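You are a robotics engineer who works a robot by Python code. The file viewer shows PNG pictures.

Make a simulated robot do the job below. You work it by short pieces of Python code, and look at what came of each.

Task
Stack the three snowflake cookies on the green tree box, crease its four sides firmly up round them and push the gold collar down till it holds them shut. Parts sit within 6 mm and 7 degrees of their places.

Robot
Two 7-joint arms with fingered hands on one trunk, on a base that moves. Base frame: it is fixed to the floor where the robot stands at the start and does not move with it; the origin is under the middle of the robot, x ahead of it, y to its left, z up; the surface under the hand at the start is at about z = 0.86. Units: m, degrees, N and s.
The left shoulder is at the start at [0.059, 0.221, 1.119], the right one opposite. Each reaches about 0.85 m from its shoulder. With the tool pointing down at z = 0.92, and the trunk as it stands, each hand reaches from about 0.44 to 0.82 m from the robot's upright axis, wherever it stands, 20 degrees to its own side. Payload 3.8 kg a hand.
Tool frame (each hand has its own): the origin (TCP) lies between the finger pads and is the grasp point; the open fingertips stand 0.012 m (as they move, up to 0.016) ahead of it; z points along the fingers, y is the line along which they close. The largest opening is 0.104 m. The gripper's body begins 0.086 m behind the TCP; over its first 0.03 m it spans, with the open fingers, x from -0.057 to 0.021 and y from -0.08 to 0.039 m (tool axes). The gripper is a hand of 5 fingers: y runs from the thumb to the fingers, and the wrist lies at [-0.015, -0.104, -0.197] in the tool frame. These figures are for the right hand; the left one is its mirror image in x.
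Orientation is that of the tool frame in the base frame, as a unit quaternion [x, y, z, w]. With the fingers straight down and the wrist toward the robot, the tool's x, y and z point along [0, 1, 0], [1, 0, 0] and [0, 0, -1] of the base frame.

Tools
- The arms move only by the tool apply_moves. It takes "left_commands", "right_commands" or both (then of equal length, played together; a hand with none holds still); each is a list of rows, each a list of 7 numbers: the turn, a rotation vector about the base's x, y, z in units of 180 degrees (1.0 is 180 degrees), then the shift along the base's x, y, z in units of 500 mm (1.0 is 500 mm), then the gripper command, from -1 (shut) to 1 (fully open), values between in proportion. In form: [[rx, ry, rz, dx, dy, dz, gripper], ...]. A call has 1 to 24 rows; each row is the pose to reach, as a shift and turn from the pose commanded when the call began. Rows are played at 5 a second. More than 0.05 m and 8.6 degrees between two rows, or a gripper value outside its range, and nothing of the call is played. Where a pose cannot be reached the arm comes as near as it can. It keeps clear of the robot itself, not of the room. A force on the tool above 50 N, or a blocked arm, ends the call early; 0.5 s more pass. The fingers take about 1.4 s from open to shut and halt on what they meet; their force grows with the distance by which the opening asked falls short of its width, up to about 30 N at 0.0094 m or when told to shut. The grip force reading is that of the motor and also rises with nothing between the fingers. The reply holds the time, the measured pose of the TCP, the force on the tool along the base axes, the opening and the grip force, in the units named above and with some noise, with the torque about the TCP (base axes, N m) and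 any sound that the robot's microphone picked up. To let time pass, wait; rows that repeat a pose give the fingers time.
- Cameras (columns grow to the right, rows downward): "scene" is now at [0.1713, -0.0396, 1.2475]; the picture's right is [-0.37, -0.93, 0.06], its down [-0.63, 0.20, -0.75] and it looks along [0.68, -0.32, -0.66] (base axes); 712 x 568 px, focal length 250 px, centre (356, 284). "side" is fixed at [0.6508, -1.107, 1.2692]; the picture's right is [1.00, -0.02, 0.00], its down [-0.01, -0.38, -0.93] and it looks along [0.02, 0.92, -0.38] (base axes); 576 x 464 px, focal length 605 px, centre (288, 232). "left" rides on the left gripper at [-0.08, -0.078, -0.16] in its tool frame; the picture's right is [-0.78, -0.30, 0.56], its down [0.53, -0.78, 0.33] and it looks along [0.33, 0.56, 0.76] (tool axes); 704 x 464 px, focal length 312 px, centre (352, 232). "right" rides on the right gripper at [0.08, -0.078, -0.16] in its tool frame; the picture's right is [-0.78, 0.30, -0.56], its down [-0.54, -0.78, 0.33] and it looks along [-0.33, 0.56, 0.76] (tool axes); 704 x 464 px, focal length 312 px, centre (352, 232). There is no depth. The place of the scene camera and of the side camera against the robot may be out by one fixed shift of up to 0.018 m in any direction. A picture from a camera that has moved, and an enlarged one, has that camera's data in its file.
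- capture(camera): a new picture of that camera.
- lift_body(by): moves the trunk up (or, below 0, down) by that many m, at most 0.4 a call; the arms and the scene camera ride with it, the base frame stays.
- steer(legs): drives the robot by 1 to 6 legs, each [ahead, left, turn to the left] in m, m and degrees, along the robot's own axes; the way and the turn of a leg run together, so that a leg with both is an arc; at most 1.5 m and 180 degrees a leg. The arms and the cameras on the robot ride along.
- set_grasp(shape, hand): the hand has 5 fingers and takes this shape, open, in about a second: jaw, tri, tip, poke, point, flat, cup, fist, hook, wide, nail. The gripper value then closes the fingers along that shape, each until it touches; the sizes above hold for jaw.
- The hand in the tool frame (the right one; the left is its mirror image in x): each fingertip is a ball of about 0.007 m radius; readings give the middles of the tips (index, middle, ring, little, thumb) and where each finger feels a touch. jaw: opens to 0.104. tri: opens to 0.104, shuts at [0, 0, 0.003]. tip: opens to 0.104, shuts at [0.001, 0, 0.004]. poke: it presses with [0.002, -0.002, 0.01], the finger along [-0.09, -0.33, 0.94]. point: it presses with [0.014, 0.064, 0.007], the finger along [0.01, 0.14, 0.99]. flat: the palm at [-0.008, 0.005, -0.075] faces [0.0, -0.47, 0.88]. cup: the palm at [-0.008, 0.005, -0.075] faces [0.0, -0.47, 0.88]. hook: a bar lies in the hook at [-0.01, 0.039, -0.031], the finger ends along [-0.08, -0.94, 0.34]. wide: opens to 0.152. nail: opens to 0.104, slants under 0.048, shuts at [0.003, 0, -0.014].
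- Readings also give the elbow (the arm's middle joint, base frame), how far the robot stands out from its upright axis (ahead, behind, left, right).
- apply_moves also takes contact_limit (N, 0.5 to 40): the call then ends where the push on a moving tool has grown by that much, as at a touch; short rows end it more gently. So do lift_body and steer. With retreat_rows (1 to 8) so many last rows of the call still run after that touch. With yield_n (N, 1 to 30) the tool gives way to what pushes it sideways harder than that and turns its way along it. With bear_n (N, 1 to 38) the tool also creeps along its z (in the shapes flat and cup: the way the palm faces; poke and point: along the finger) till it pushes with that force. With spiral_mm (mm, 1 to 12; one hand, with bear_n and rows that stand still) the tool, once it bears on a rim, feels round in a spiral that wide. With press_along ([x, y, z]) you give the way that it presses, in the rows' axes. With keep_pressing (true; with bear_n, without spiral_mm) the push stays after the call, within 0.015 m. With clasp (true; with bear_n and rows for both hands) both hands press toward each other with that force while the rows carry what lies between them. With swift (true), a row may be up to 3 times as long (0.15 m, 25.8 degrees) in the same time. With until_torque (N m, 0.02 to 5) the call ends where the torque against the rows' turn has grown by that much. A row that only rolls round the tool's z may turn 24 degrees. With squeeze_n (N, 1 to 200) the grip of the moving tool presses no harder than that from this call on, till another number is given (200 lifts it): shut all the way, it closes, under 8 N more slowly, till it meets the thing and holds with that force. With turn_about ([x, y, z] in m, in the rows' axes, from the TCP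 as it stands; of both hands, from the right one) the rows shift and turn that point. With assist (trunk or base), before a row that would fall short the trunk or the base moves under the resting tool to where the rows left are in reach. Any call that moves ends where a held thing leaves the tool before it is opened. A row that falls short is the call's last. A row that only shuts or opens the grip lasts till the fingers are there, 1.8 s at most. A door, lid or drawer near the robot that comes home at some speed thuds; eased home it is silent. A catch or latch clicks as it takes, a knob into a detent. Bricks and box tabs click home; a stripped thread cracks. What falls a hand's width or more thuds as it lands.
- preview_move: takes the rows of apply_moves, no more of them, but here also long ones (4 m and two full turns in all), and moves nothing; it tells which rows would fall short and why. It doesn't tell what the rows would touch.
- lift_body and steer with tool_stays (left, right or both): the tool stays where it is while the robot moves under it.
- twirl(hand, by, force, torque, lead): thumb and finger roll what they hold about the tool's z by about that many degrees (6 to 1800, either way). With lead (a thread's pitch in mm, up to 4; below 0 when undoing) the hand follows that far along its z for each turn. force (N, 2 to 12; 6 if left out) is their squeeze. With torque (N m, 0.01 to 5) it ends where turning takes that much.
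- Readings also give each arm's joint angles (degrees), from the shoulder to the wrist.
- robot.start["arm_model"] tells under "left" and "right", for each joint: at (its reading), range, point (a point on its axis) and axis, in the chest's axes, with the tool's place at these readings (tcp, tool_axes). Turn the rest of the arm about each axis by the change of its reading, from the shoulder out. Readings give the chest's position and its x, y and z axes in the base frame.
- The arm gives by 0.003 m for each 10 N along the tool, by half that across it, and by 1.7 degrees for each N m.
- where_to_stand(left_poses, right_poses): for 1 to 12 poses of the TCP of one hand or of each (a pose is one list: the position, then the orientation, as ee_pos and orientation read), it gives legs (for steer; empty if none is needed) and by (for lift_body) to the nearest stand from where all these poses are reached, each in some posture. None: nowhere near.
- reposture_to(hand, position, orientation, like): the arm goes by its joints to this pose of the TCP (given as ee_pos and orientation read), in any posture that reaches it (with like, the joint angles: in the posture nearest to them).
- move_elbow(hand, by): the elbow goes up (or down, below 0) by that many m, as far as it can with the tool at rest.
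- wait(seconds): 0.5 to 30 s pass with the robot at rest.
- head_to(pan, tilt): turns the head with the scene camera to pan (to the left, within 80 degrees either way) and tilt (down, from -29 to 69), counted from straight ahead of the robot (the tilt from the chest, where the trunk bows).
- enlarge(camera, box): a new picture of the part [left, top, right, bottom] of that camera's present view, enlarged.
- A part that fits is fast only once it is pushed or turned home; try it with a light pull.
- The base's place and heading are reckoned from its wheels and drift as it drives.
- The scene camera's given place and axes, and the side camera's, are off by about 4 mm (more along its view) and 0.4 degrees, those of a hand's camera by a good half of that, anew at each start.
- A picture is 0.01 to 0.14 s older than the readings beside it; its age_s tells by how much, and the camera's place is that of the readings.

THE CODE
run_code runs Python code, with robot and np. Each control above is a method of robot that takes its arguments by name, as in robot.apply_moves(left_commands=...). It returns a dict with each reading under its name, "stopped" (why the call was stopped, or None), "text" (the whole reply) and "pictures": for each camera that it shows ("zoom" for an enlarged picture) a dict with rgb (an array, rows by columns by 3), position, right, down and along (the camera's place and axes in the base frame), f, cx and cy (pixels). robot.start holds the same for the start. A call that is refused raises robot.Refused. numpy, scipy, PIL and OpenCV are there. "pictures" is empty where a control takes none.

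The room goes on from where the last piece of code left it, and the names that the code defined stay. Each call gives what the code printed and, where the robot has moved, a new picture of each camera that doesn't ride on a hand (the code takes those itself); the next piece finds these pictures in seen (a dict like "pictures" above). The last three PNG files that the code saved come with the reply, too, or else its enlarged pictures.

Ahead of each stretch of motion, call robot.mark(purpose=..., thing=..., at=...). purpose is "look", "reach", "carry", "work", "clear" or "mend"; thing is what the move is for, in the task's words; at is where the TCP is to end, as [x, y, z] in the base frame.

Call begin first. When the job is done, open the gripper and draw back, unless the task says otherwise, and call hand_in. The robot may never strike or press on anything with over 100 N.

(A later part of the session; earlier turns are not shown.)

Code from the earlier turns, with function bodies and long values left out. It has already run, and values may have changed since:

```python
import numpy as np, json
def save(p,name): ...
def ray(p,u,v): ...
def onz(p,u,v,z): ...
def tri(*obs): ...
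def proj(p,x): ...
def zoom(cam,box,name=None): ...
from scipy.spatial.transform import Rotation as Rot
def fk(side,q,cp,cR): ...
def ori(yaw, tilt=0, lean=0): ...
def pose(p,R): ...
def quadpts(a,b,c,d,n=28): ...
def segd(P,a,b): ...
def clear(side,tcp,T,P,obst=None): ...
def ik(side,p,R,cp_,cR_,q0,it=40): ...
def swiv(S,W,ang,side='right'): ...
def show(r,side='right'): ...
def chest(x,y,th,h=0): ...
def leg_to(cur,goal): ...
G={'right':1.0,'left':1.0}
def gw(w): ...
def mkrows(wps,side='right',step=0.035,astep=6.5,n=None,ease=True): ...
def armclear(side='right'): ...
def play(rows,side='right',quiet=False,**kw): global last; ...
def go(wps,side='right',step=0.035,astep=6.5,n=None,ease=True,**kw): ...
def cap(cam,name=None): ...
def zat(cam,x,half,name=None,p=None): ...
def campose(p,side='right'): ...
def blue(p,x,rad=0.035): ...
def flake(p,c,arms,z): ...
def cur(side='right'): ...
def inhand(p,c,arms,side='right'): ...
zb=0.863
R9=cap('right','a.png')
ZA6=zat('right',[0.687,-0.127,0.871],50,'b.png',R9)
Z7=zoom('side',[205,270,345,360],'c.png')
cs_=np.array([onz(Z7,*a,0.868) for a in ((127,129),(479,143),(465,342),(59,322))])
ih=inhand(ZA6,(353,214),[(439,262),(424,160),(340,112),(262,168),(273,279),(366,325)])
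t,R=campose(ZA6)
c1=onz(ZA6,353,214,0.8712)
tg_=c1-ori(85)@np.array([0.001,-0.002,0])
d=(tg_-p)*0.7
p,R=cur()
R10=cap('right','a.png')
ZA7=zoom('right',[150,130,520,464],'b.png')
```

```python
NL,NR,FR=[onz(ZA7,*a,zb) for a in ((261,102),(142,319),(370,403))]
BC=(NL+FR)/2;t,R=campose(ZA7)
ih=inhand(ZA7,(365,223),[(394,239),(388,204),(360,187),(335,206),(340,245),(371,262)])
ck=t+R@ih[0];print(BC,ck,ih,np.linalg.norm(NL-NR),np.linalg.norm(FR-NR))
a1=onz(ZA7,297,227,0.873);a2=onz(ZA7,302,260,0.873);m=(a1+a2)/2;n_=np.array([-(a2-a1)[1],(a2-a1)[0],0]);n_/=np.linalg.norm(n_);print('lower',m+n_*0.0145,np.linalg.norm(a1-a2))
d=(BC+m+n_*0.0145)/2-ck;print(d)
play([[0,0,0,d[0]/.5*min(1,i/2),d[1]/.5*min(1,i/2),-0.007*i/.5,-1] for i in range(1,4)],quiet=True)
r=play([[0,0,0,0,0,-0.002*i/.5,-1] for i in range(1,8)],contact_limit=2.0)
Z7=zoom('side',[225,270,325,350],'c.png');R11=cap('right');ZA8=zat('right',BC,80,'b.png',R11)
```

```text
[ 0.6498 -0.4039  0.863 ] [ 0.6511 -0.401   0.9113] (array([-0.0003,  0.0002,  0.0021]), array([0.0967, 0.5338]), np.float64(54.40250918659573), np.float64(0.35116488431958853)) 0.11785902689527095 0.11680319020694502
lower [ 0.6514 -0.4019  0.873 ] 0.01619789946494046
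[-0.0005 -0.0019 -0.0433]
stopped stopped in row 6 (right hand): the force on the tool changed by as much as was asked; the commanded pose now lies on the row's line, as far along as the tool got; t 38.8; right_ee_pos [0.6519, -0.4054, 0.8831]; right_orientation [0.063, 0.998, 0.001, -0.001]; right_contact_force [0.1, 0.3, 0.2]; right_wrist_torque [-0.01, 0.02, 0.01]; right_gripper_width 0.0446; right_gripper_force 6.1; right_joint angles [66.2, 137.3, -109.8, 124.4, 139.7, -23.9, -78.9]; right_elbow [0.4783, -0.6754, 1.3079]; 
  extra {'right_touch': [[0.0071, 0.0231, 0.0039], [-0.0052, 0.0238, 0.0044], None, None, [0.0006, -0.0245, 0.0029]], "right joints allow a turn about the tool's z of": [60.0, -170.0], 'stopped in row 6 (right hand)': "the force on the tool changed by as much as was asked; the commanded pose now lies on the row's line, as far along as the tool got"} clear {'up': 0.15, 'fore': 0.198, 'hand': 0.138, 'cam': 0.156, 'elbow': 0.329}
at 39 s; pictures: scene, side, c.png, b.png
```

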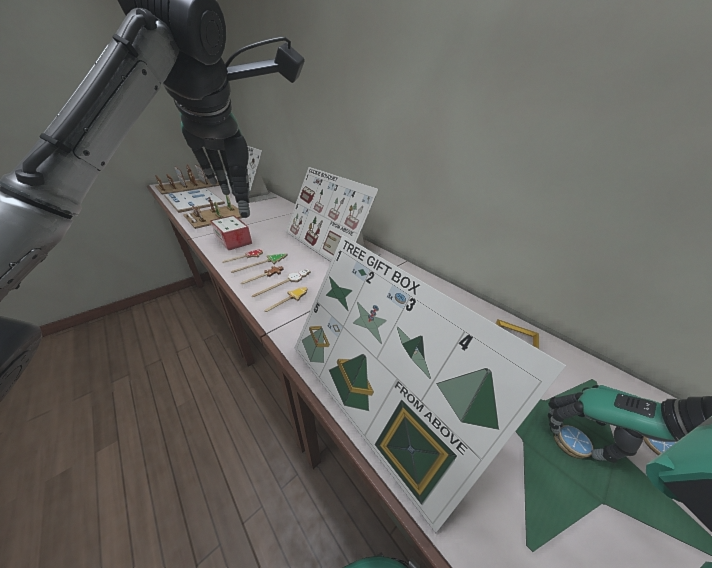

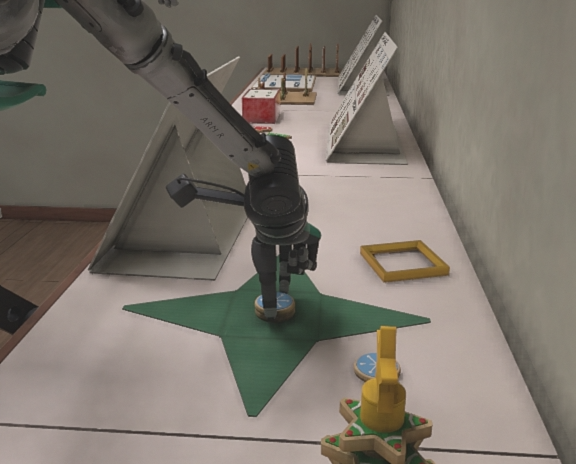

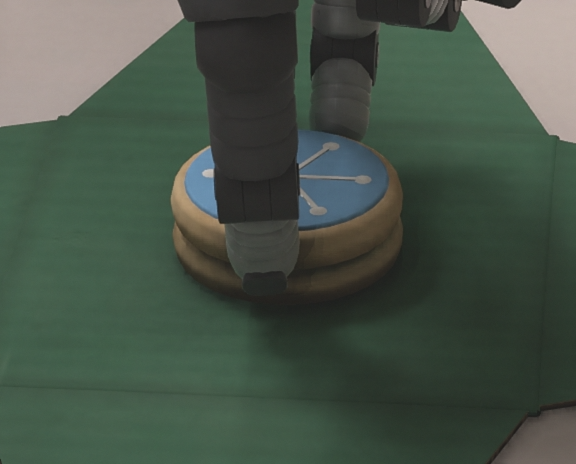

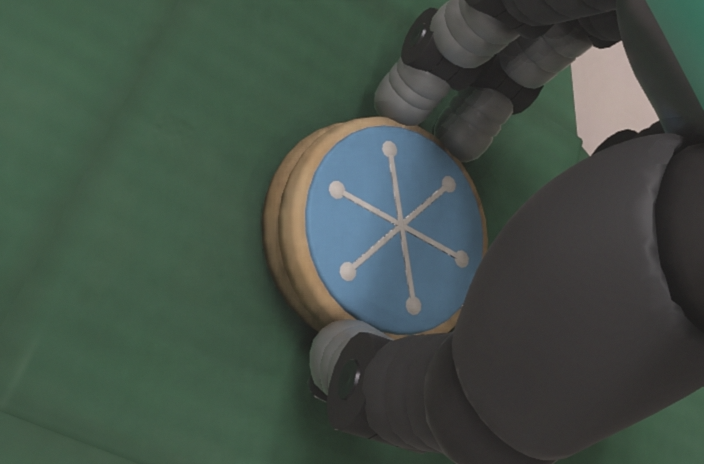

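```python
robot.mark(purpose='clear',thing='snowflake cookie',at=[0.652,-0.405,0.915])
play([[0,0,0,0,0,0,gw(0.066)]],quiet=True)
p,R=cur()
robot.mark(purpose='reach',thing='snowflake cookie',at=[0.766,-0.522,0.873])
rows=mkrows([(p+[0.002,-0.002,0.028],None,None),([0.72,-0.47,0.925],ori(76),None),([0.766,-0.522,0.912],ori(72),gw(0.07))],step=0.03)
pv=robot.preview_move(right_commands=[[float(v) for v in r_] for r_ in rows]);print(pv['text'])
if 'every row is in reach' in pv['text']:
    play(rows)
    R9=cap('right','a.png')
    ZA6=zat('right',[0.766,-0.522,0.871],50,'b.png',R9)
    print(blue(ZA6,[0.766,-0.522,0.871]))
```

```text
every row is in reach
right fingertips at the last pose, as now bent (base frame): [[0.771, -0.481, 0.908], [0.787, -0.486, 0.908], [0.788, -0.536, 0.97], [0.798, -0.542, 0.976], [0.754, -0.561, 0.909]]
stopped None; t 42.4; right_ee_pos [0.7684, -0.5247, 0.9131]; right_orientation [0.159, 0.987, 0.003, 0.0]; right_contact_force [0.3, -0.5, 0.6]; right_wrist_torque [0.02, -0.04, 0.01]; right_gripper_width 0.0703; right_gripper_force 0.0; right_joint angles [75.2, 137.6, -109.0, 95.9, 148.0, -44.1, -84.8]; right_elbow [0.4725, -0.6837, 1.2788]; 
  extra {"right joints allow a turn about the tool's z of": [80.0, -130.0]} clear {'up': 0.15, 'fore': 0.312, 'hand': 0.296, 'cam': 0.279, 'elbow': 0.327}
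[ 0.7645 -0.5286  0.0222]
at 42 s; pictures: scene, side, a.png, b.png
```

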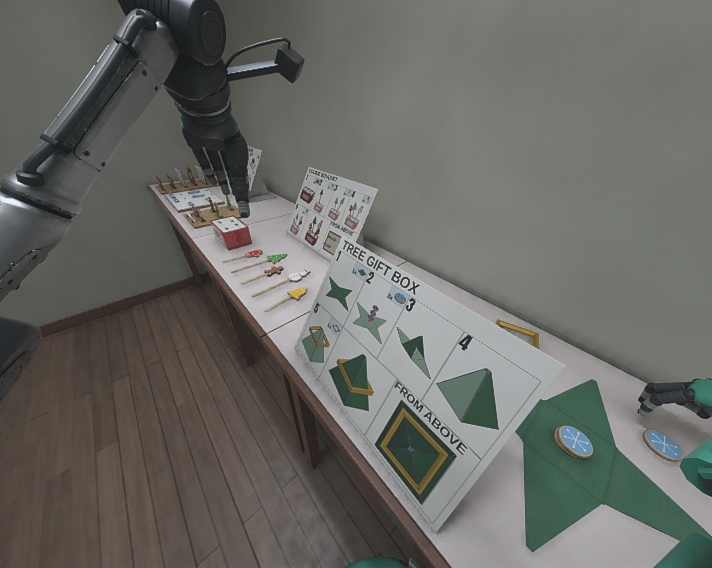

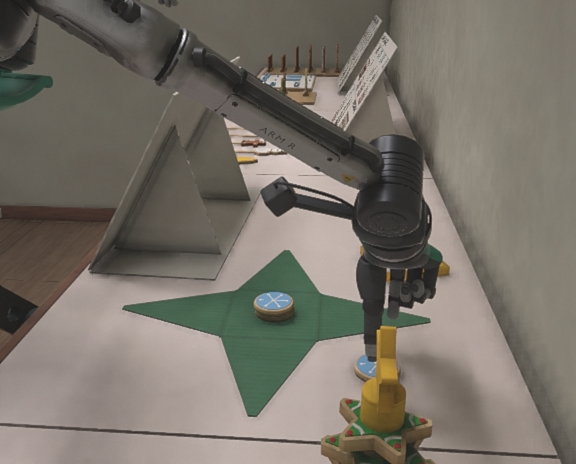

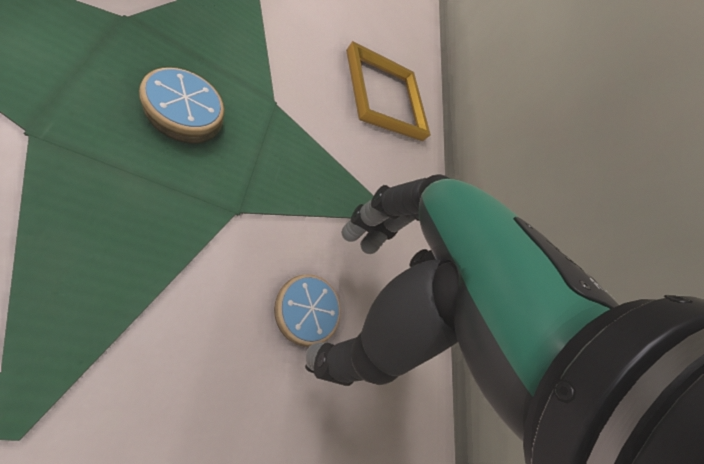

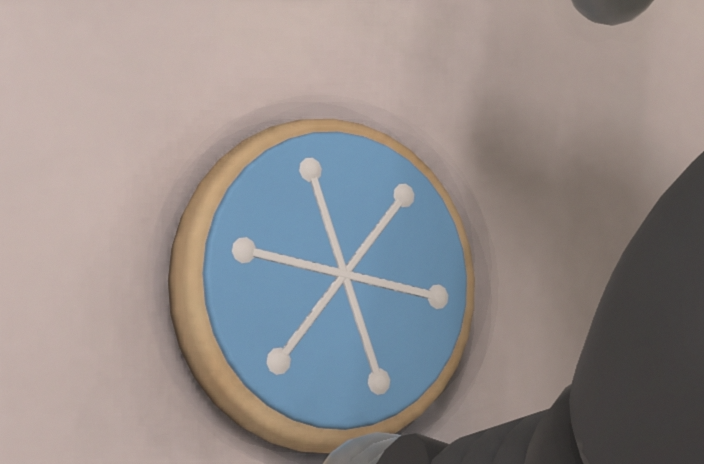

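```python
Zcol=zoom('right',[320,25,460,150],'c.png')
fl=flake(ZA6,(345,272),[(437,296),(404,195),(310,169),(244,250),(278,360),(378,381)],0.8715);print(fl)
c1=fl[0];tg_=c1-ori(72)@np.array([0.001,-0.001,0])
go([([tg_[0],tg_[1],0.885],ori(72),gw(0.066))],step=0.015,quiet=True)
p,R=cur();print(p,tg_)
d=(tg_-p)*0.7
r=play([[0,0,0,d[0]/.5*min(1,i/2),d[1]/.5*min(1,i/2),-0.0025*i/.5,G['right']] for i in range(1,8)],contact_limit=2.0)
if r['stopped'] and r['right_ee_pos'][2]<0.876:
    r=play([[0,0,0,0,0,0.0003/0.5,-1]],squeeze_n=6)
    robot.mark(purpose='carry',thing='snowflake cookie',at=[0.651,-0.403,0.893])
    p,R=cur();yw=72+(54.7-fl[1])
    go([(p+[-0.002,0.002,0.03],None,None),([0.71,-0.465,0.93],None,None),([0.651,-0.403,0.918],ori(yw),None)],step=0.03)
    R10=cap('right');print(campose(R10)[0])
    ZA7=zoom('right',[150,130,520,464],'b.png')
```

```text
(array([ 0.7648, -0.5282,  0.8715]), np.float64(56.12293277886491), np.float64(0.01671150114944112))
[ 0.7659 -0.5259  0.8838] [ 0.7661 -0.5276  0.8715]
stopped stopped in row 6 (right hand): the force on the tool changed by as much as was asked; the commanded pose now lies on the row's line, as far along as the tool got; t 45.1; right_ee_pos [0.7666, -0.5259, 0.873]; right_orientation [0.154, 0.988, 0.0, 0.0]; right_contact_force [0.3, 0.0, -0.1]; right_wrist_torque [0.01, -0.05, -0.01]; right_gripper_width 0.0662; right_gripper_force 0.1; right_joint angles [80.5, 134.6, -115.9, 92.3, 147.2, -42.0, -87.9]; right_elbow [0.4812, -0.6802, 1.2555]; 
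  extra {'right_touch': [None, [-0.0128, 0.0397, 0.013], None, None, None], "right joints allow a turn about the tool's z of": [70.0, -130.0], 'stopped in row 6 (right hand)': "the force on the tool changed by as much as was asked; the commanded pose now lies on the row's line, as far along as the tool got"} clear {'up': 0.15, 'fore': 0.31, 'hand': 0.285, 'cam': 0.291, 'elbow': 0.317}
stopped None; t 46.8; right_ee_pos [0.7666, -0.5261, 0.873]; right_orientation [0.155, 0.988, -0.001, 0.0]; right_contact_force [0.4, -0.2, 0.8]; right_wrist_torque [0.0, -0.06, 0.03]; right_gripper_width 0.0432; right_gripper_force 6.0; right_joint angles [80.5, 134.5, -115.9, 92.3, 147.2, -42.0, -87.9]; right_elbow [0.4828, -0.6807, 1.2553]; 
  extra {'right_touch': [[0.0073, 0.0233, 0.0048], [-0.0073, 0.0231, 0.0054], None, None, [-0.0001, -0.027, 0.0022]], "right joints allow a turn about the tool's z of": [70.0, -130.0]} clear {'up': 0.15, 'fore': 0.31, 'hand': 0.284, 'cam': 0.291, 'elbow': 0.317}
stopped None; t 49.1; right_ee_pos [0.6522, -0.4051, 0.9198]; right_orientation [0.167, 0.986, -0.002, 0.0]; right_contact_force [-0.8, -0.5, 0.3]; right_wrist_torque [-0.03, -0.01, -0.01]; right_gripper_width 0.0427; right_gripper_force 6.3; right_joint angles [58.7, 143.7, -103.0, 131.7, 139.5, -17.0, -65.6]; right_elbow [0.4553, -0.6688, 1.3453]; 
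  extra {'right_touch': [[0.0072, 0.0232, 0.0036], [-0.0071, 0.0224, 0.0038], None, None, [0.0012, -0.0272, 0.0038]], "right joints allow a turn about the tool's z of": [30.0, -180.0]} clear {'up': 0.15, 'fore': 0.179, 'hand': 0.159, 'cam': 0.124, 'elbow': 0.344}
[ 0.6509 -0.4051  0.9198]
at 49 s; pictures: scene, side, c.png, b.png
```

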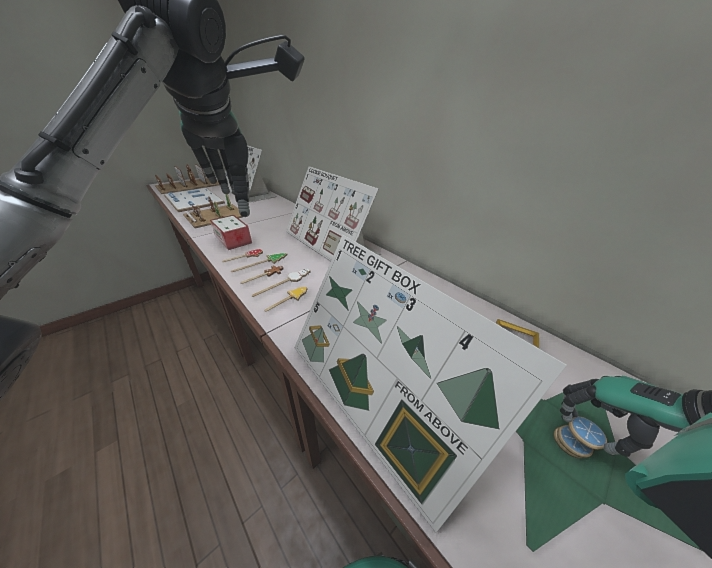

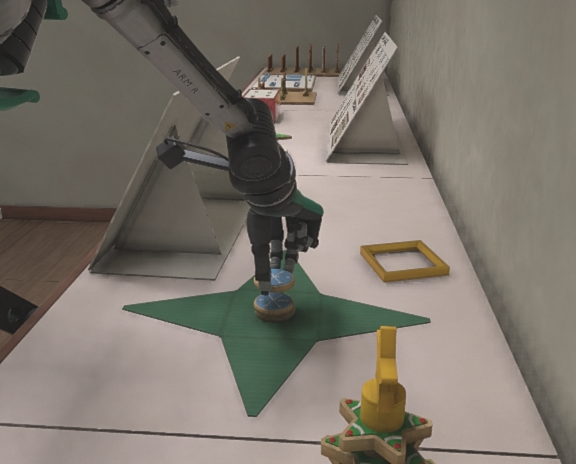

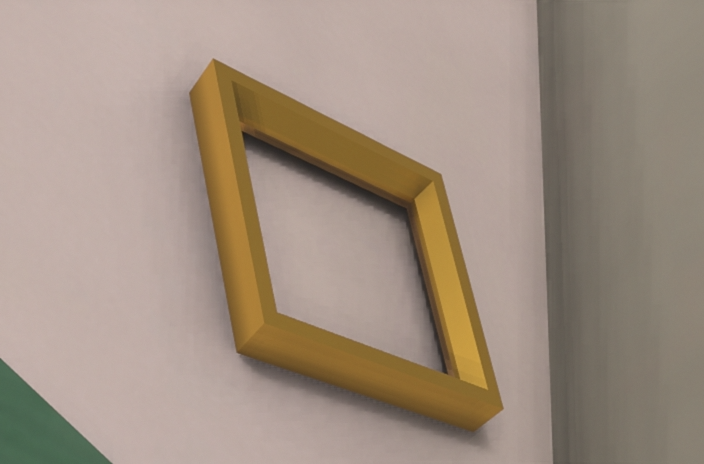

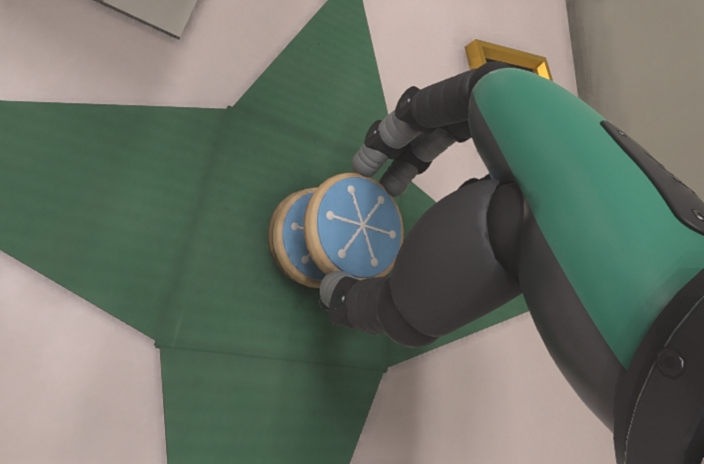

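```python
NL,NR,FR=[onz(ZA7,*a,zb) for a in ((229,107),(157,345),(386,371))]
BC=(NL+FR)/2;t,R=campose(ZA7)
ih=inhand(ZA7,(361,225),[(392,234),(381,200),(351,189),(330,215),(342,253),(374,262)])
ck=t+R@ih[0];print(BC,ck,ih,np.linalg.norm(NL-NR),np.linalg.norm(FR-NR))
d=BC+[0.0004,0.0005,0]-ck;print(d)
play([[0,0,0,d[0]/.5*min(1,i/2),d[1]/.5*min(1,i/2),-0.0063*i/.5,-1] for i in range(1,4)],quiet=True)
r=play([[0,0,0,0,0,-0.002*i/.5,-1] for i in range(1,8)],contact_limit=2.0)
Z7=zoom('side',[225,260,325,340],'c.png');R11=cap('right');ZA8=zat('right',BC+[0,0,0.02],80,'b.png',R11)
```

```text
[ 0.6488 -0.4039  0.863 ] [ 0.6499 -0.406   0.9173] (array([ 0.0007, -0.0011,  0.0026]), array([0.3369, 1.3472]), np.float64(54.02160091054807), np.float64(1.0094830003669129)) 0.11741313835622352 0.11756239404670678
[-0.0007  0.0026 -0.0543]
stopped stopped in row 5 (right hand): the force on the tool changed by as much as was asked; the commanded pose now lies on the row's line, as far along as the tool got; t 51.6; right_ee_pos [0.6508, -0.4016, 0.8947]; right_orientation [0.167, 0.986, -0.001, -0.001]; right_contact_force [0.0, 0.3, 0.2]; right_wrist_torque [0.01, -0.03, 0.02]; right_gripper_width 0.0427; right_gripper_force 5.5; right_joint angles [59.6, 139.1, -107.1, 129.8, 139.3, -13.0, -67.4]; right_elbow [0.4733, -0.6618, 1.3338]; 
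  extra {'right_touch': [[0.0072, 0.0235, 0.0037], [-0.0071, 0.0226, 0.0039], None, None, [0.0012, -0.0266, 0.0029]], "right joints allow a turn about the tool's z of": [40.0, -180.0], 'stopped in row 5 (right hand)': "the force on the tool changed by as much as was asked; the commanded pose now lies on the row's line, as far along as the tool got"} clear {'up': 0.151, 'fore': 0.178, 'hand': 0.14, 'cam': 0.126, 'elbow': 0.334}
at 52 s; pictures: scene, side, c.png, b.png
```

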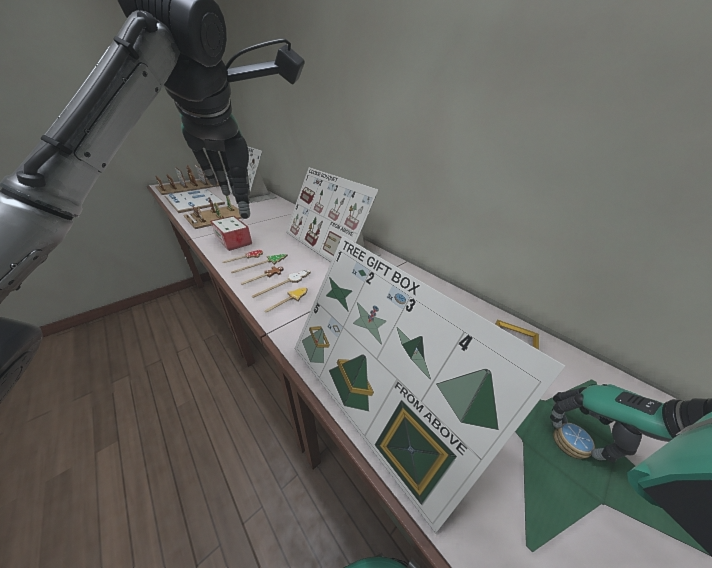

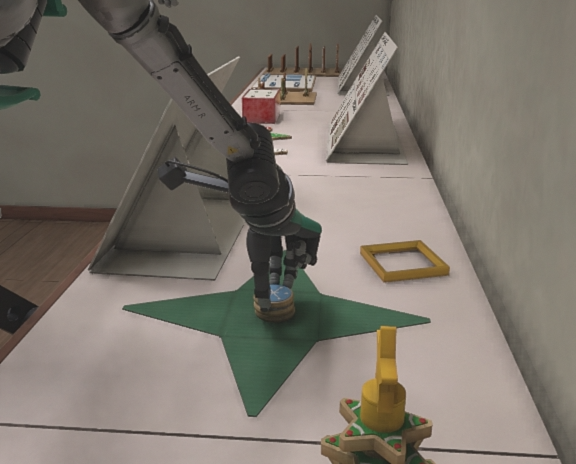

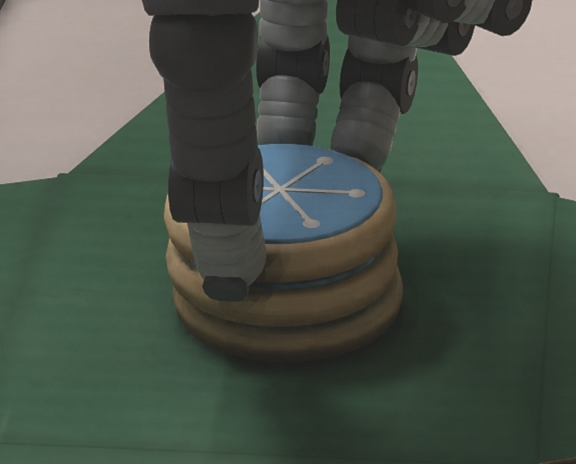

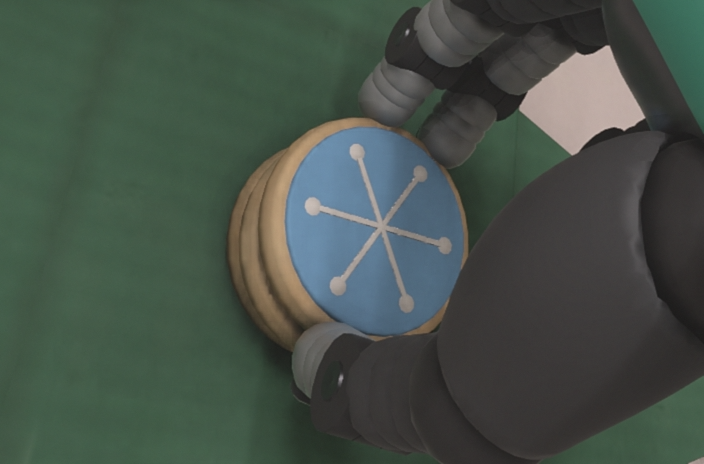

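```python
robot.mark(purpose='clear',thing='snowflake cookie',at=[0.651,-0.402,0.925])
play([[0,0,0,0,0,0,gw(0.066)]],quiet=True)
p,R=cur()
BC=np.array([0.6495,-0.4042,0.863]);BA=-5.3
def U(a): return np.array([np.cos(np.radians(a)),np.sin(np.radians(a)),0])
robot.mark(purpose='reach',thing='green tree box side',at=[0.82,-0.42,0.87])
go([(p+[0.002,0,0.03],None,None),([0.74,-0.412,0.94],ori(80),None),([0.815,-0.42,0.925],ori(84.7),None)],step=0.03)
last=robot.set_grasp(shape='nail',hand='right');print(last['right_fingertips'],last['right_gripper_width']);G['right']=1.0
go([([0.82,-0.42,0.905],None,gw(0.04))],n=4)
print(last['right_fingertips'])
R12=cap('right','a.png');ZA9=zat('right',campose(R12)[0],90,'b.png',R12)
Z7=zoom('side',[370,225,490,325],'c.png')
```

```text
stopped None; t 55.2; right_ee_pos [0.8175, -0.417, 0.9241]; right_orientation [0.046, 0.999, 0.003, -0.001]; right_contact_force [0.7, 0.8, -1.0]; right_wrist_torque [-0.01, 0.0, 0.02]; right_gripper_width 0.0678; right_gripper_force 0.1; right_joint angles [74.5, 120.2, -100.5, 87.7, 143.8, -49.0, -80.6]; right_elbow [0.5474, -0.6349, 1.26]; 
  extra {"right joints allow a turn about the tool's z of": [80.0, -120.0]} clear {'up': 0.15, 'fore': 0.271, 'hand': 0.28, 'cam': 0.25, 'elbow': 0.277}
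[[-0.0001, 0.059, 0.0014], [-0.0088, -0.0045, -0.046], [-0.0257, -0.0067, -0.056], [-0.0356, -0.0078, -0.062], [-0.0009, -0.0594, 0.0013]] 0.0973
stopped None; t 58.1; right_ee_pos [0.8202, -0.4211, 0.9061]; right_orientation [0.047, 0.999, 0.003, 0.0]; right_contact_force [-0.3, 0.2, 0.5]; right_wrist_torque [0.01, 0.0, 0.01]; right_gripper_width 0.0429; right_gripper_force 0.0; right_joint angles [76.1, 118.7, -103.9, 85.4, 145.1, -48.2, -83.1]; right_elbow [0.5529, -0.6362, 1.2541]; 
  extra {"right joints allow a turn about the tool's z of": [90.0, -120.0]} clear {'up': 0.149, 'fore': 0.271, 'hand': 0.278, 'cam': 0.259, 'elbow': 0.272}
[[0.0014, 0.0277, -0.0139], [-0.0095, -0.0035, -0.0473], [-0.0257, -0.0067, -0.056], [-0.0356, -0.0078, -0.062], [0.0006, -0.0301, -0.014]]
at 58 s; pictures: scene, side, a.png, b.png, c.png
```

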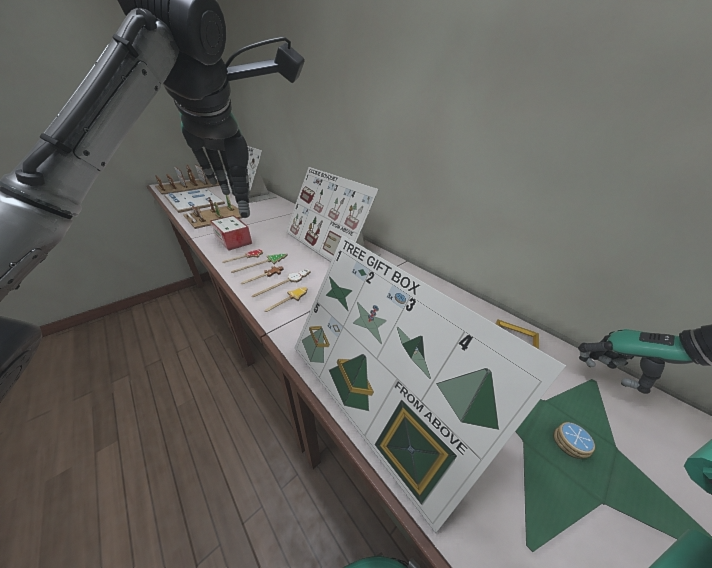

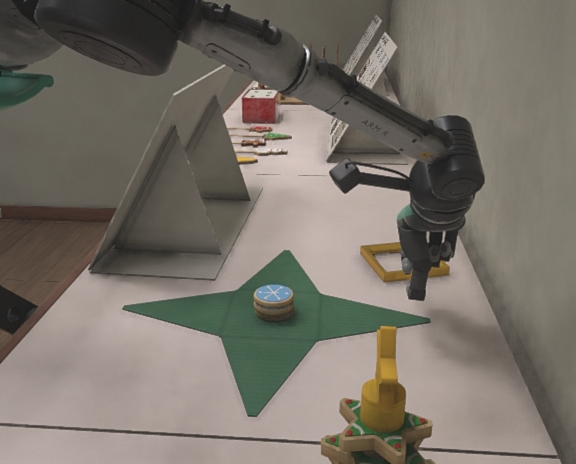

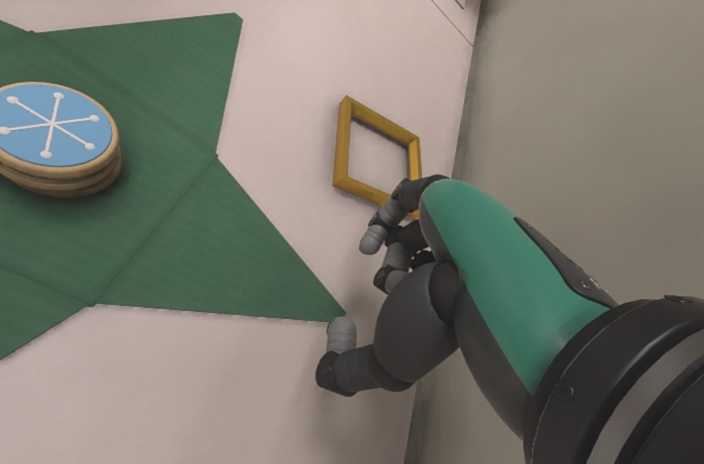

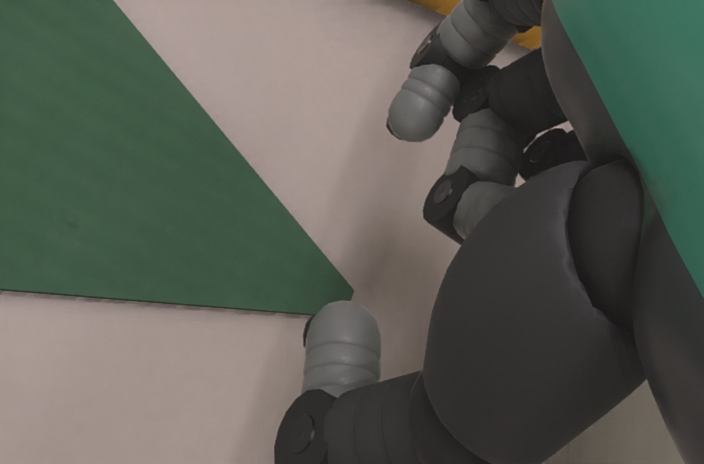

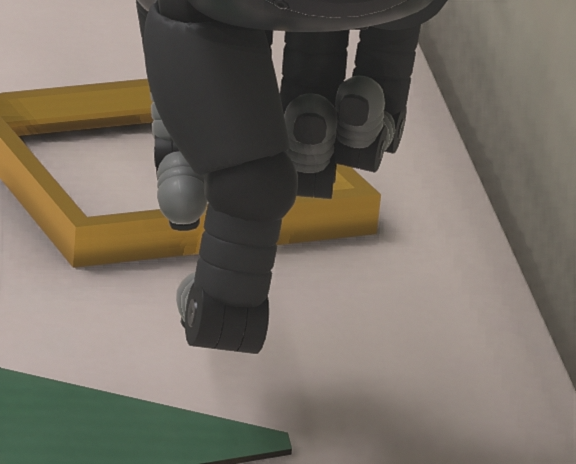

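```python
FLp,FRp=onz(R12,217,156,zb),onz(R12,93,304,zb);print(FLp,FRp,(FLp+FRp)/2)
e1=[onz(ZA9,*a,zb) for a in ((113,0),(353,291))];e2=[onz(ZA9,*a,zb) for a in ((0,289),(305,312))]
u=U(BA);w=U(BA+90)
for e in (e1,e2):
    a=[((x-BC)@u,(x-BC)@w) for x in e];print(np.round(a,4),np.interp(0.18,[a[0][0],a[1][0]],[a[0][1],a[1][1]]))
print(cur()[0]-BC,(cur()[0]-BC)@u,(cur()[0]-BC)@w)
Z8=zoom('scene',[565,320,675,408],'a.png')
Z9=zoom('right',[310,300,380,400],'b.png')
Z10=zoom('right',[345,215,405,260],'c.png')
```

```text
[ 0.7171 -0.3527  0.863 ] [ 0.706  -0.4684  0.863 ] [ 0.7116 -0.4105  0.863 ]
[[0.0991 0.043 ]
 [0.2005 0.0034]] 0.011372300387604908
[[ 0.1129 -0.0385]
 [ 0.188  -0.0091]] -0.012256845660117692
[ 0.1709 -0.0178  0.0442] 0.17181221234713526 -0.0019399692579311356
at 58 s; pictures: a.png, b.png, c.png
```

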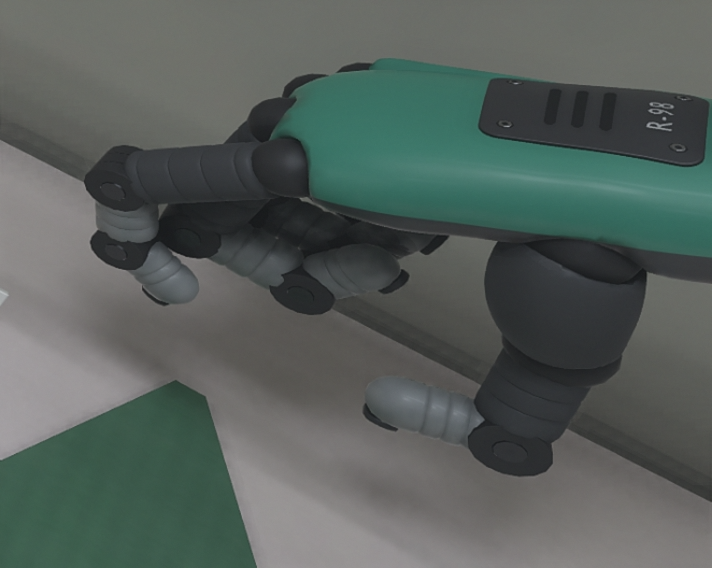

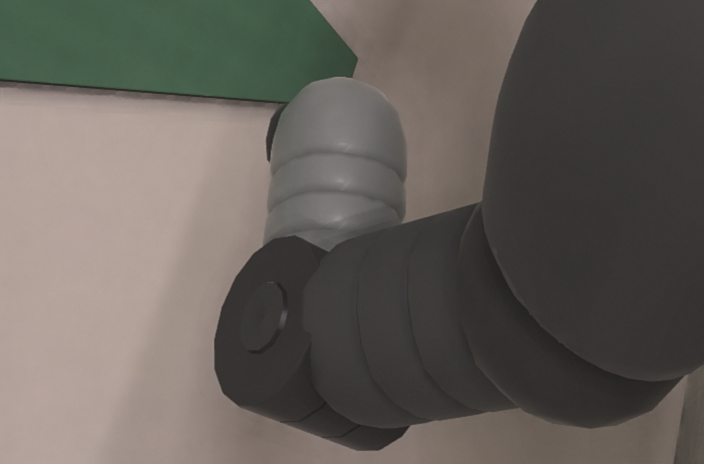

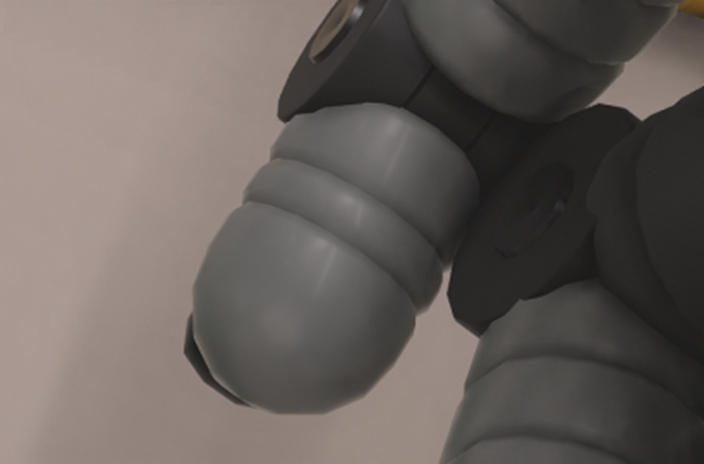

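```python
tg_=BC+u*0.180+w*0.0005
go([([tg_[0],tg_[1],0.868],ori(84.7),gw(0.036))],step=0.014,quiet=True)
p,R=cur();print(p,tg_)
d=(tg_-p)*0.7
r=play([[0,0,0,d[0]/.5*min(1,i/2),d[1]/.5*min(1,i/2),-0.0025*i/.5,G['right']] for i in range(1,9)],contact_limit=3.0)
print(r['right_fingertips'])
R12=cap('right');ZA9=zat('right',campose(R12)[0]+[0,0,0.008],70,'b.png',R12)
Z7=zoom('side',[370,270,460,345],'c.png')
Z8=zat('scene',tg_,35,'a.png')
```

```text
[ 0.8285 -0.4202  0.8678] [ 0.8288 -0.4203  0.863 ]
stopped stopped in row 7 (right hand): the force on the tool changed by as much as was asked; the commanded pose now lies on the row's line, as far along as the tool got; t 61.3; right_ee_pos [0.8285, -0.4189, 0.8542]; right_orientation [0.048, 0.999, -0.001, -0.002]; right_contact_force [-0.3, 0.4, 1.6]; right_wrist_torque [0.03, 0.02, 0.02]; right_gripper_width 0.0365; right_gripper_force 0.0; right_joint angles [85.5, 112.8, -116.7, 78.1, 147.4, -46.3, -88.1]; right_elbow [0.5675, -0.6184, 1.2239]; 
  extra {'right_touch': [[0.0048, 0.021, -0.007], None, None, None, None], "right joints allow a turn about the tool's z of": [70.0, -100.0], 'stopped in row 7 (right hand)': "the force on the tool changed by as much as was asked; the commanded pose now lies on the row's line, as far along as the tool got"} clear {'up': 0.143, 'fore': 0.26, 'hand': 0.267, 'cam': 0.261, 'elbow': 0.248}
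[[0.0024, 0.0254, -0.0146], [-0.0095, -0.0035, -0.0473], [-0.025, -0.0068, -0.0547], [-0.0356, -0.0078, -0.062], [0.0027, -0.0252, -0.0147]]
at 61 s; pictures: scene, side, b.png, c.png, a.png
```

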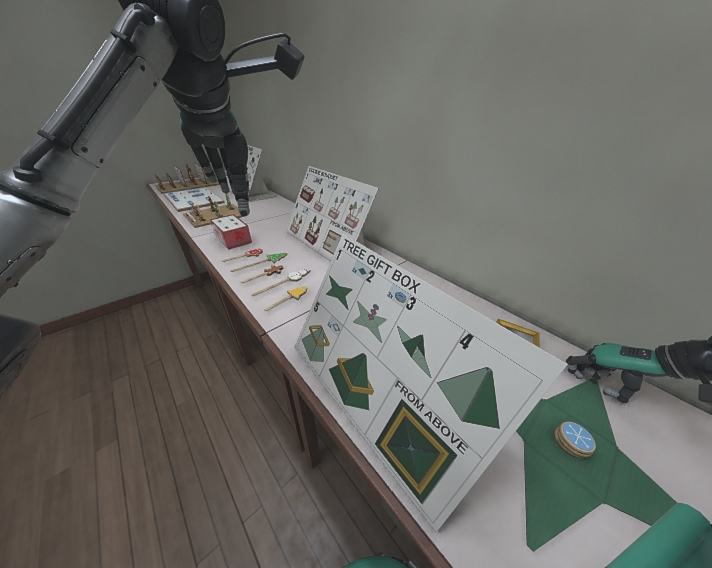

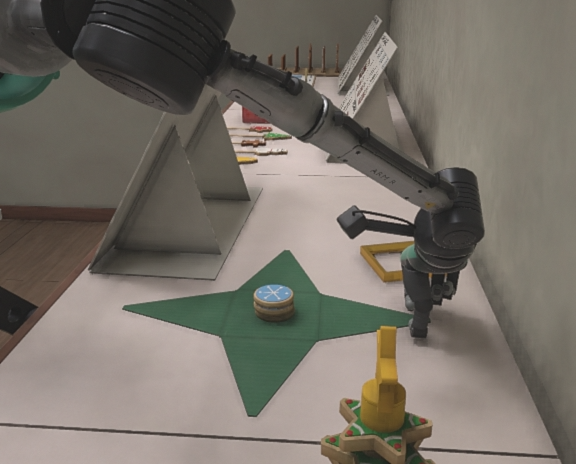

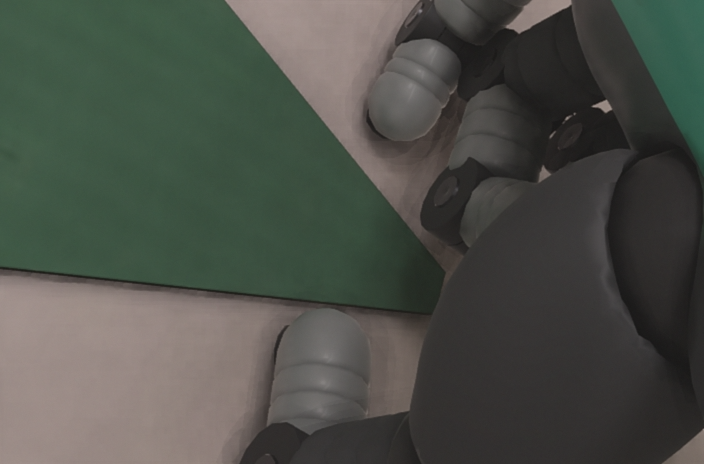

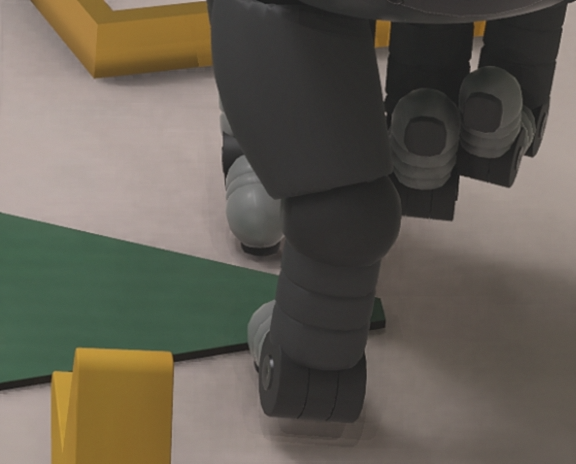

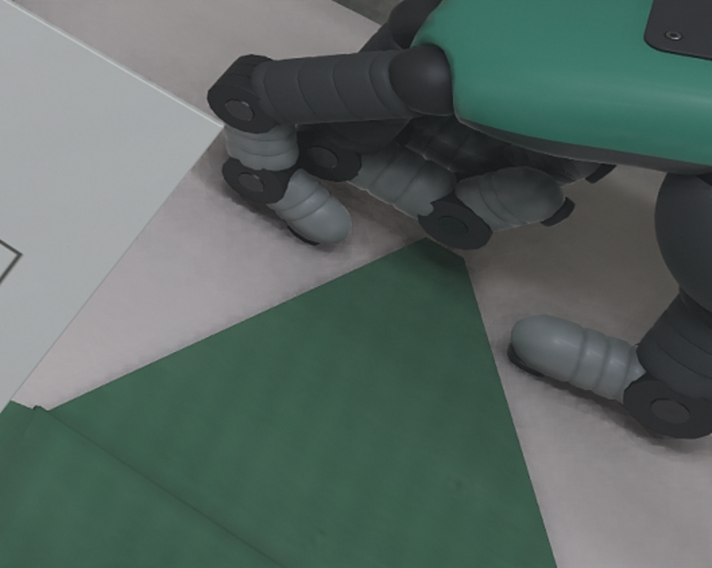

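```python
robot.mark(purpose='work',thing='green tree box side',at=[0.8285,-0.419,0.854])
r=play([[0,0,0,0,0,0,gw(0.014)]],squeeze_n=5,bear_n=3)
print(r['right_fingertips']);print([l for l in r['text'].split('\n') if not l.startswith(('left','right','chest'))])
R12=cap('right');ZA9=zat('right',campose(R12)[0]+[0,0,0.008],70,'b.png',R12)
Z7=zoom('side',[370,270,460,345],'c.png')
Z8=zat('scene',tg_,35,'a.png')
```

```text
stopped None; t 62.9; right_ee_pos [0.8294, -0.4205, 0.8533]; right_orientation [0.047, 0.999, -0.001, -0.002]; right_contact_force [1.4, 0.5, 2.7]; right_wrist_torque [-0.02, 0.05, 0.02]; right_gripper_width 0.0233; right_gripper_force 4.5; right_joint angles [85.6, 112.6, -116.9, 77.8, 147.5, -46.4, -88.4]; right_elbow [0.5689, -0.6203, 1.2224]; 
  extra {'right_touch': [[0.0058, 0.0144, -0.0074], None, None, None, [0.007, -0.014, -0.0083]], "right joints allow a turn about the tool's z of": [70.0, -100.0]} clear {'up': 0.143, 'fore': 0.259, 'hand': 0.267, 'cam': 0.261, 'elbow': 0.248}
[[0.0012, 0.0188, -0.0143], [-0.0088, -0.0034, -0.0563], [-0.0246, -0.0061, -0.0627], [-0.0347, -0.0058, -0.0681], [0.0016, -0.0187, -0.0144]]
['t: 62.9', 'trunk travel left (down, up): [-0.297, 0.159]', 'robot x, y, heading: [0.1434, -0.35, 64.4]', 'stands out: [0.672, 0.32, 0.343, 0.752]', 'head pan, tilt: [-21.9, 32.3]']
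at 63 s; pictures: scene, side, b.png, c.png, a.png
```

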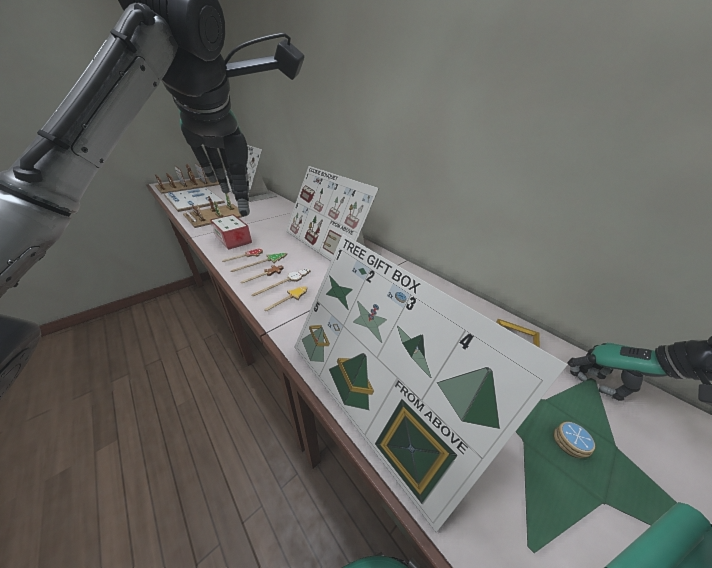

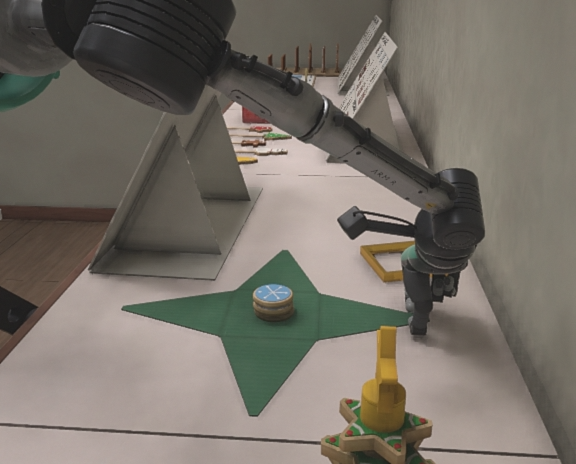

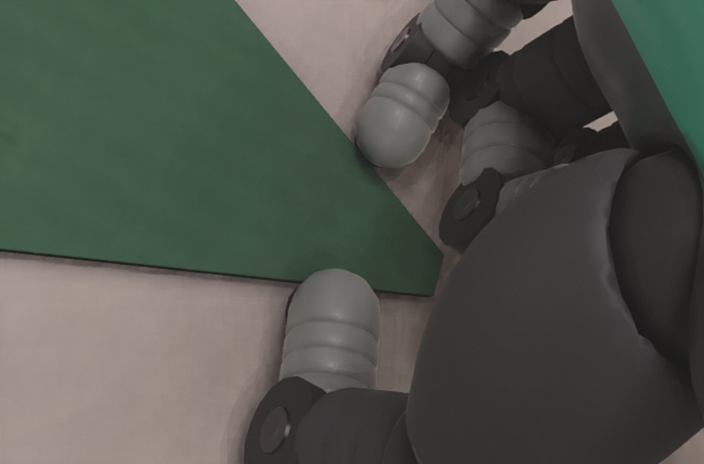

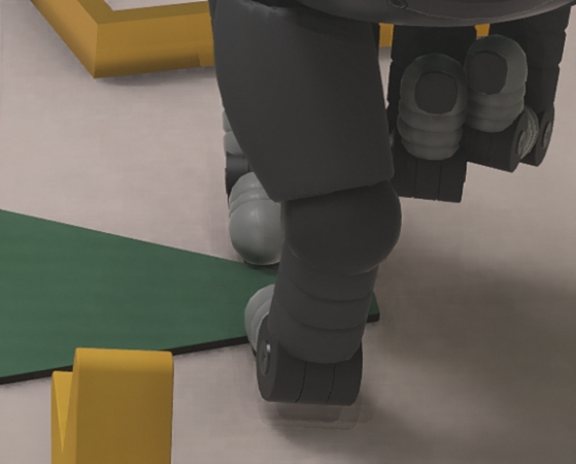

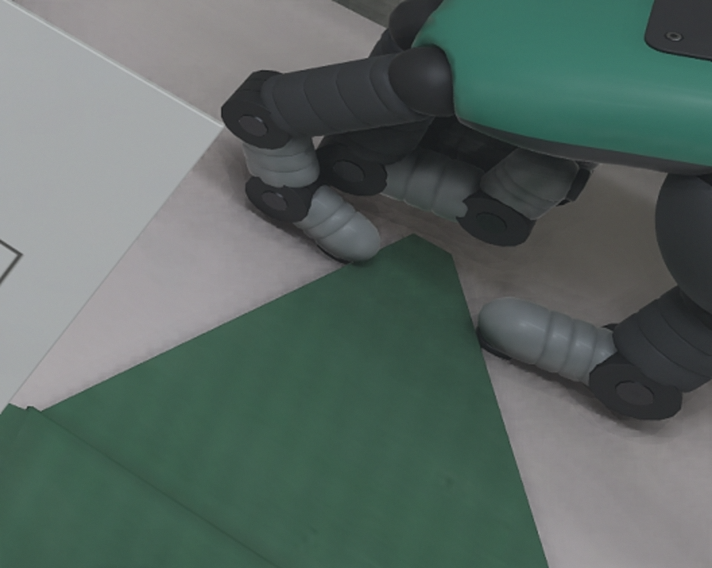

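```python
class Arc:
    def __init__(s_,ang,ctool,centre,side='right',p0=None,R0=None):
        s_.u=U(ang);s_.a=np.cross(s_.u,[0,0,1.]);s_.H=np.array([centre[0],centre[1],0.862])+s_.u*0.059
        if p0 is None:p0,R0=cur(side)
        s_.p0,s_.R0=p0,R0;s_.c=np.array(ctool);s_.C0=p0+R0@s_.c;s_.side=side;s_.lastp=p0;s_.lastR=R0
    def pose(s_,phi,psi,dr=0):
        Rf=Rot.from_rotvec(s_.a*np.radians(phi));C=s_.H+Rf.apply(s_.C0-s_.H+s_.u*dr)
        R=Rot.from_rotvec(s_.a*np.radians(psi)).as_matrix()@s_.R0
        return C-R@s_.c,R
    def rows(s_,seq,g):
        out=[]
        for x in seq:
            p,R=s_.pose(*x);out.append([*(Rot.from_matrix(R@s_.lastR.T).as_rotvec()/np.pi),*((p-s_.lastp)/.5),g])
        s_.pend=(p,R);return [[float(v) for v in r_] for r_ in out]
    def commit(s_): s_.lastp,s_.lastR=s_.pend
p0,R0_=cur()
A=Arc(BA,[0.006,0,-0.008],BC+[-0.001,0.0005,0],p0=p0-[0,0,0.0005],R0=R0_)
print(A.C0-A.H)
rows=A.rows([(a,a*0.8) for a in (2,5,9,14,19,24,28,30)],-1)
robot.mark(purpose='work',thing='green tree box side',at=list(map(float,A.pend[0])))
r=play(rows,squeeze_n=5);A.commit()
R12=cap('right');ZA9=zat('right',campose(R12)[0]+[0,0,0.008],70,'b.png',R12)
Z7=zoom('side',[210,200,450,380],'c.png')
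```

```text
[ 0.1154 -0.0099 -0.0003]
stopped stopped in row 4 (right hand): the held thing left the tool; the commanded pose is now the measured one; t 64.0; right_ee_pos [0.8307, -0.4195, 0.8598]; right_orientation [0.047, 0.998, -0.002, 0.027]; right_contact_force [-0.7, 0.1, 0.8]; right_wrist_torque [0.02, -0.01, -0.02]; right_gripper_width 0.0109; right_gripper_force 0.1; right_joint angles [84.4, 115.6, -114.4, 82.2, 144.7, -43.2, -87.8]; right_elbow [0.5592, -0.6275, 1.2263]; 
  extra {"right joints allow a turn about the tool's z of": [60.0, -110.0], 'stopped in row 4 (right hand)': 'the held thing left the tool; the commanded pose is now the measured one'} clear {'up': 0.146, 'fore': 0.264, 'hand': 0.267, 'cam': 0.26, 'elbow': 0.259}
at 64 s; pictures: scene, side, b.png, c.png
```

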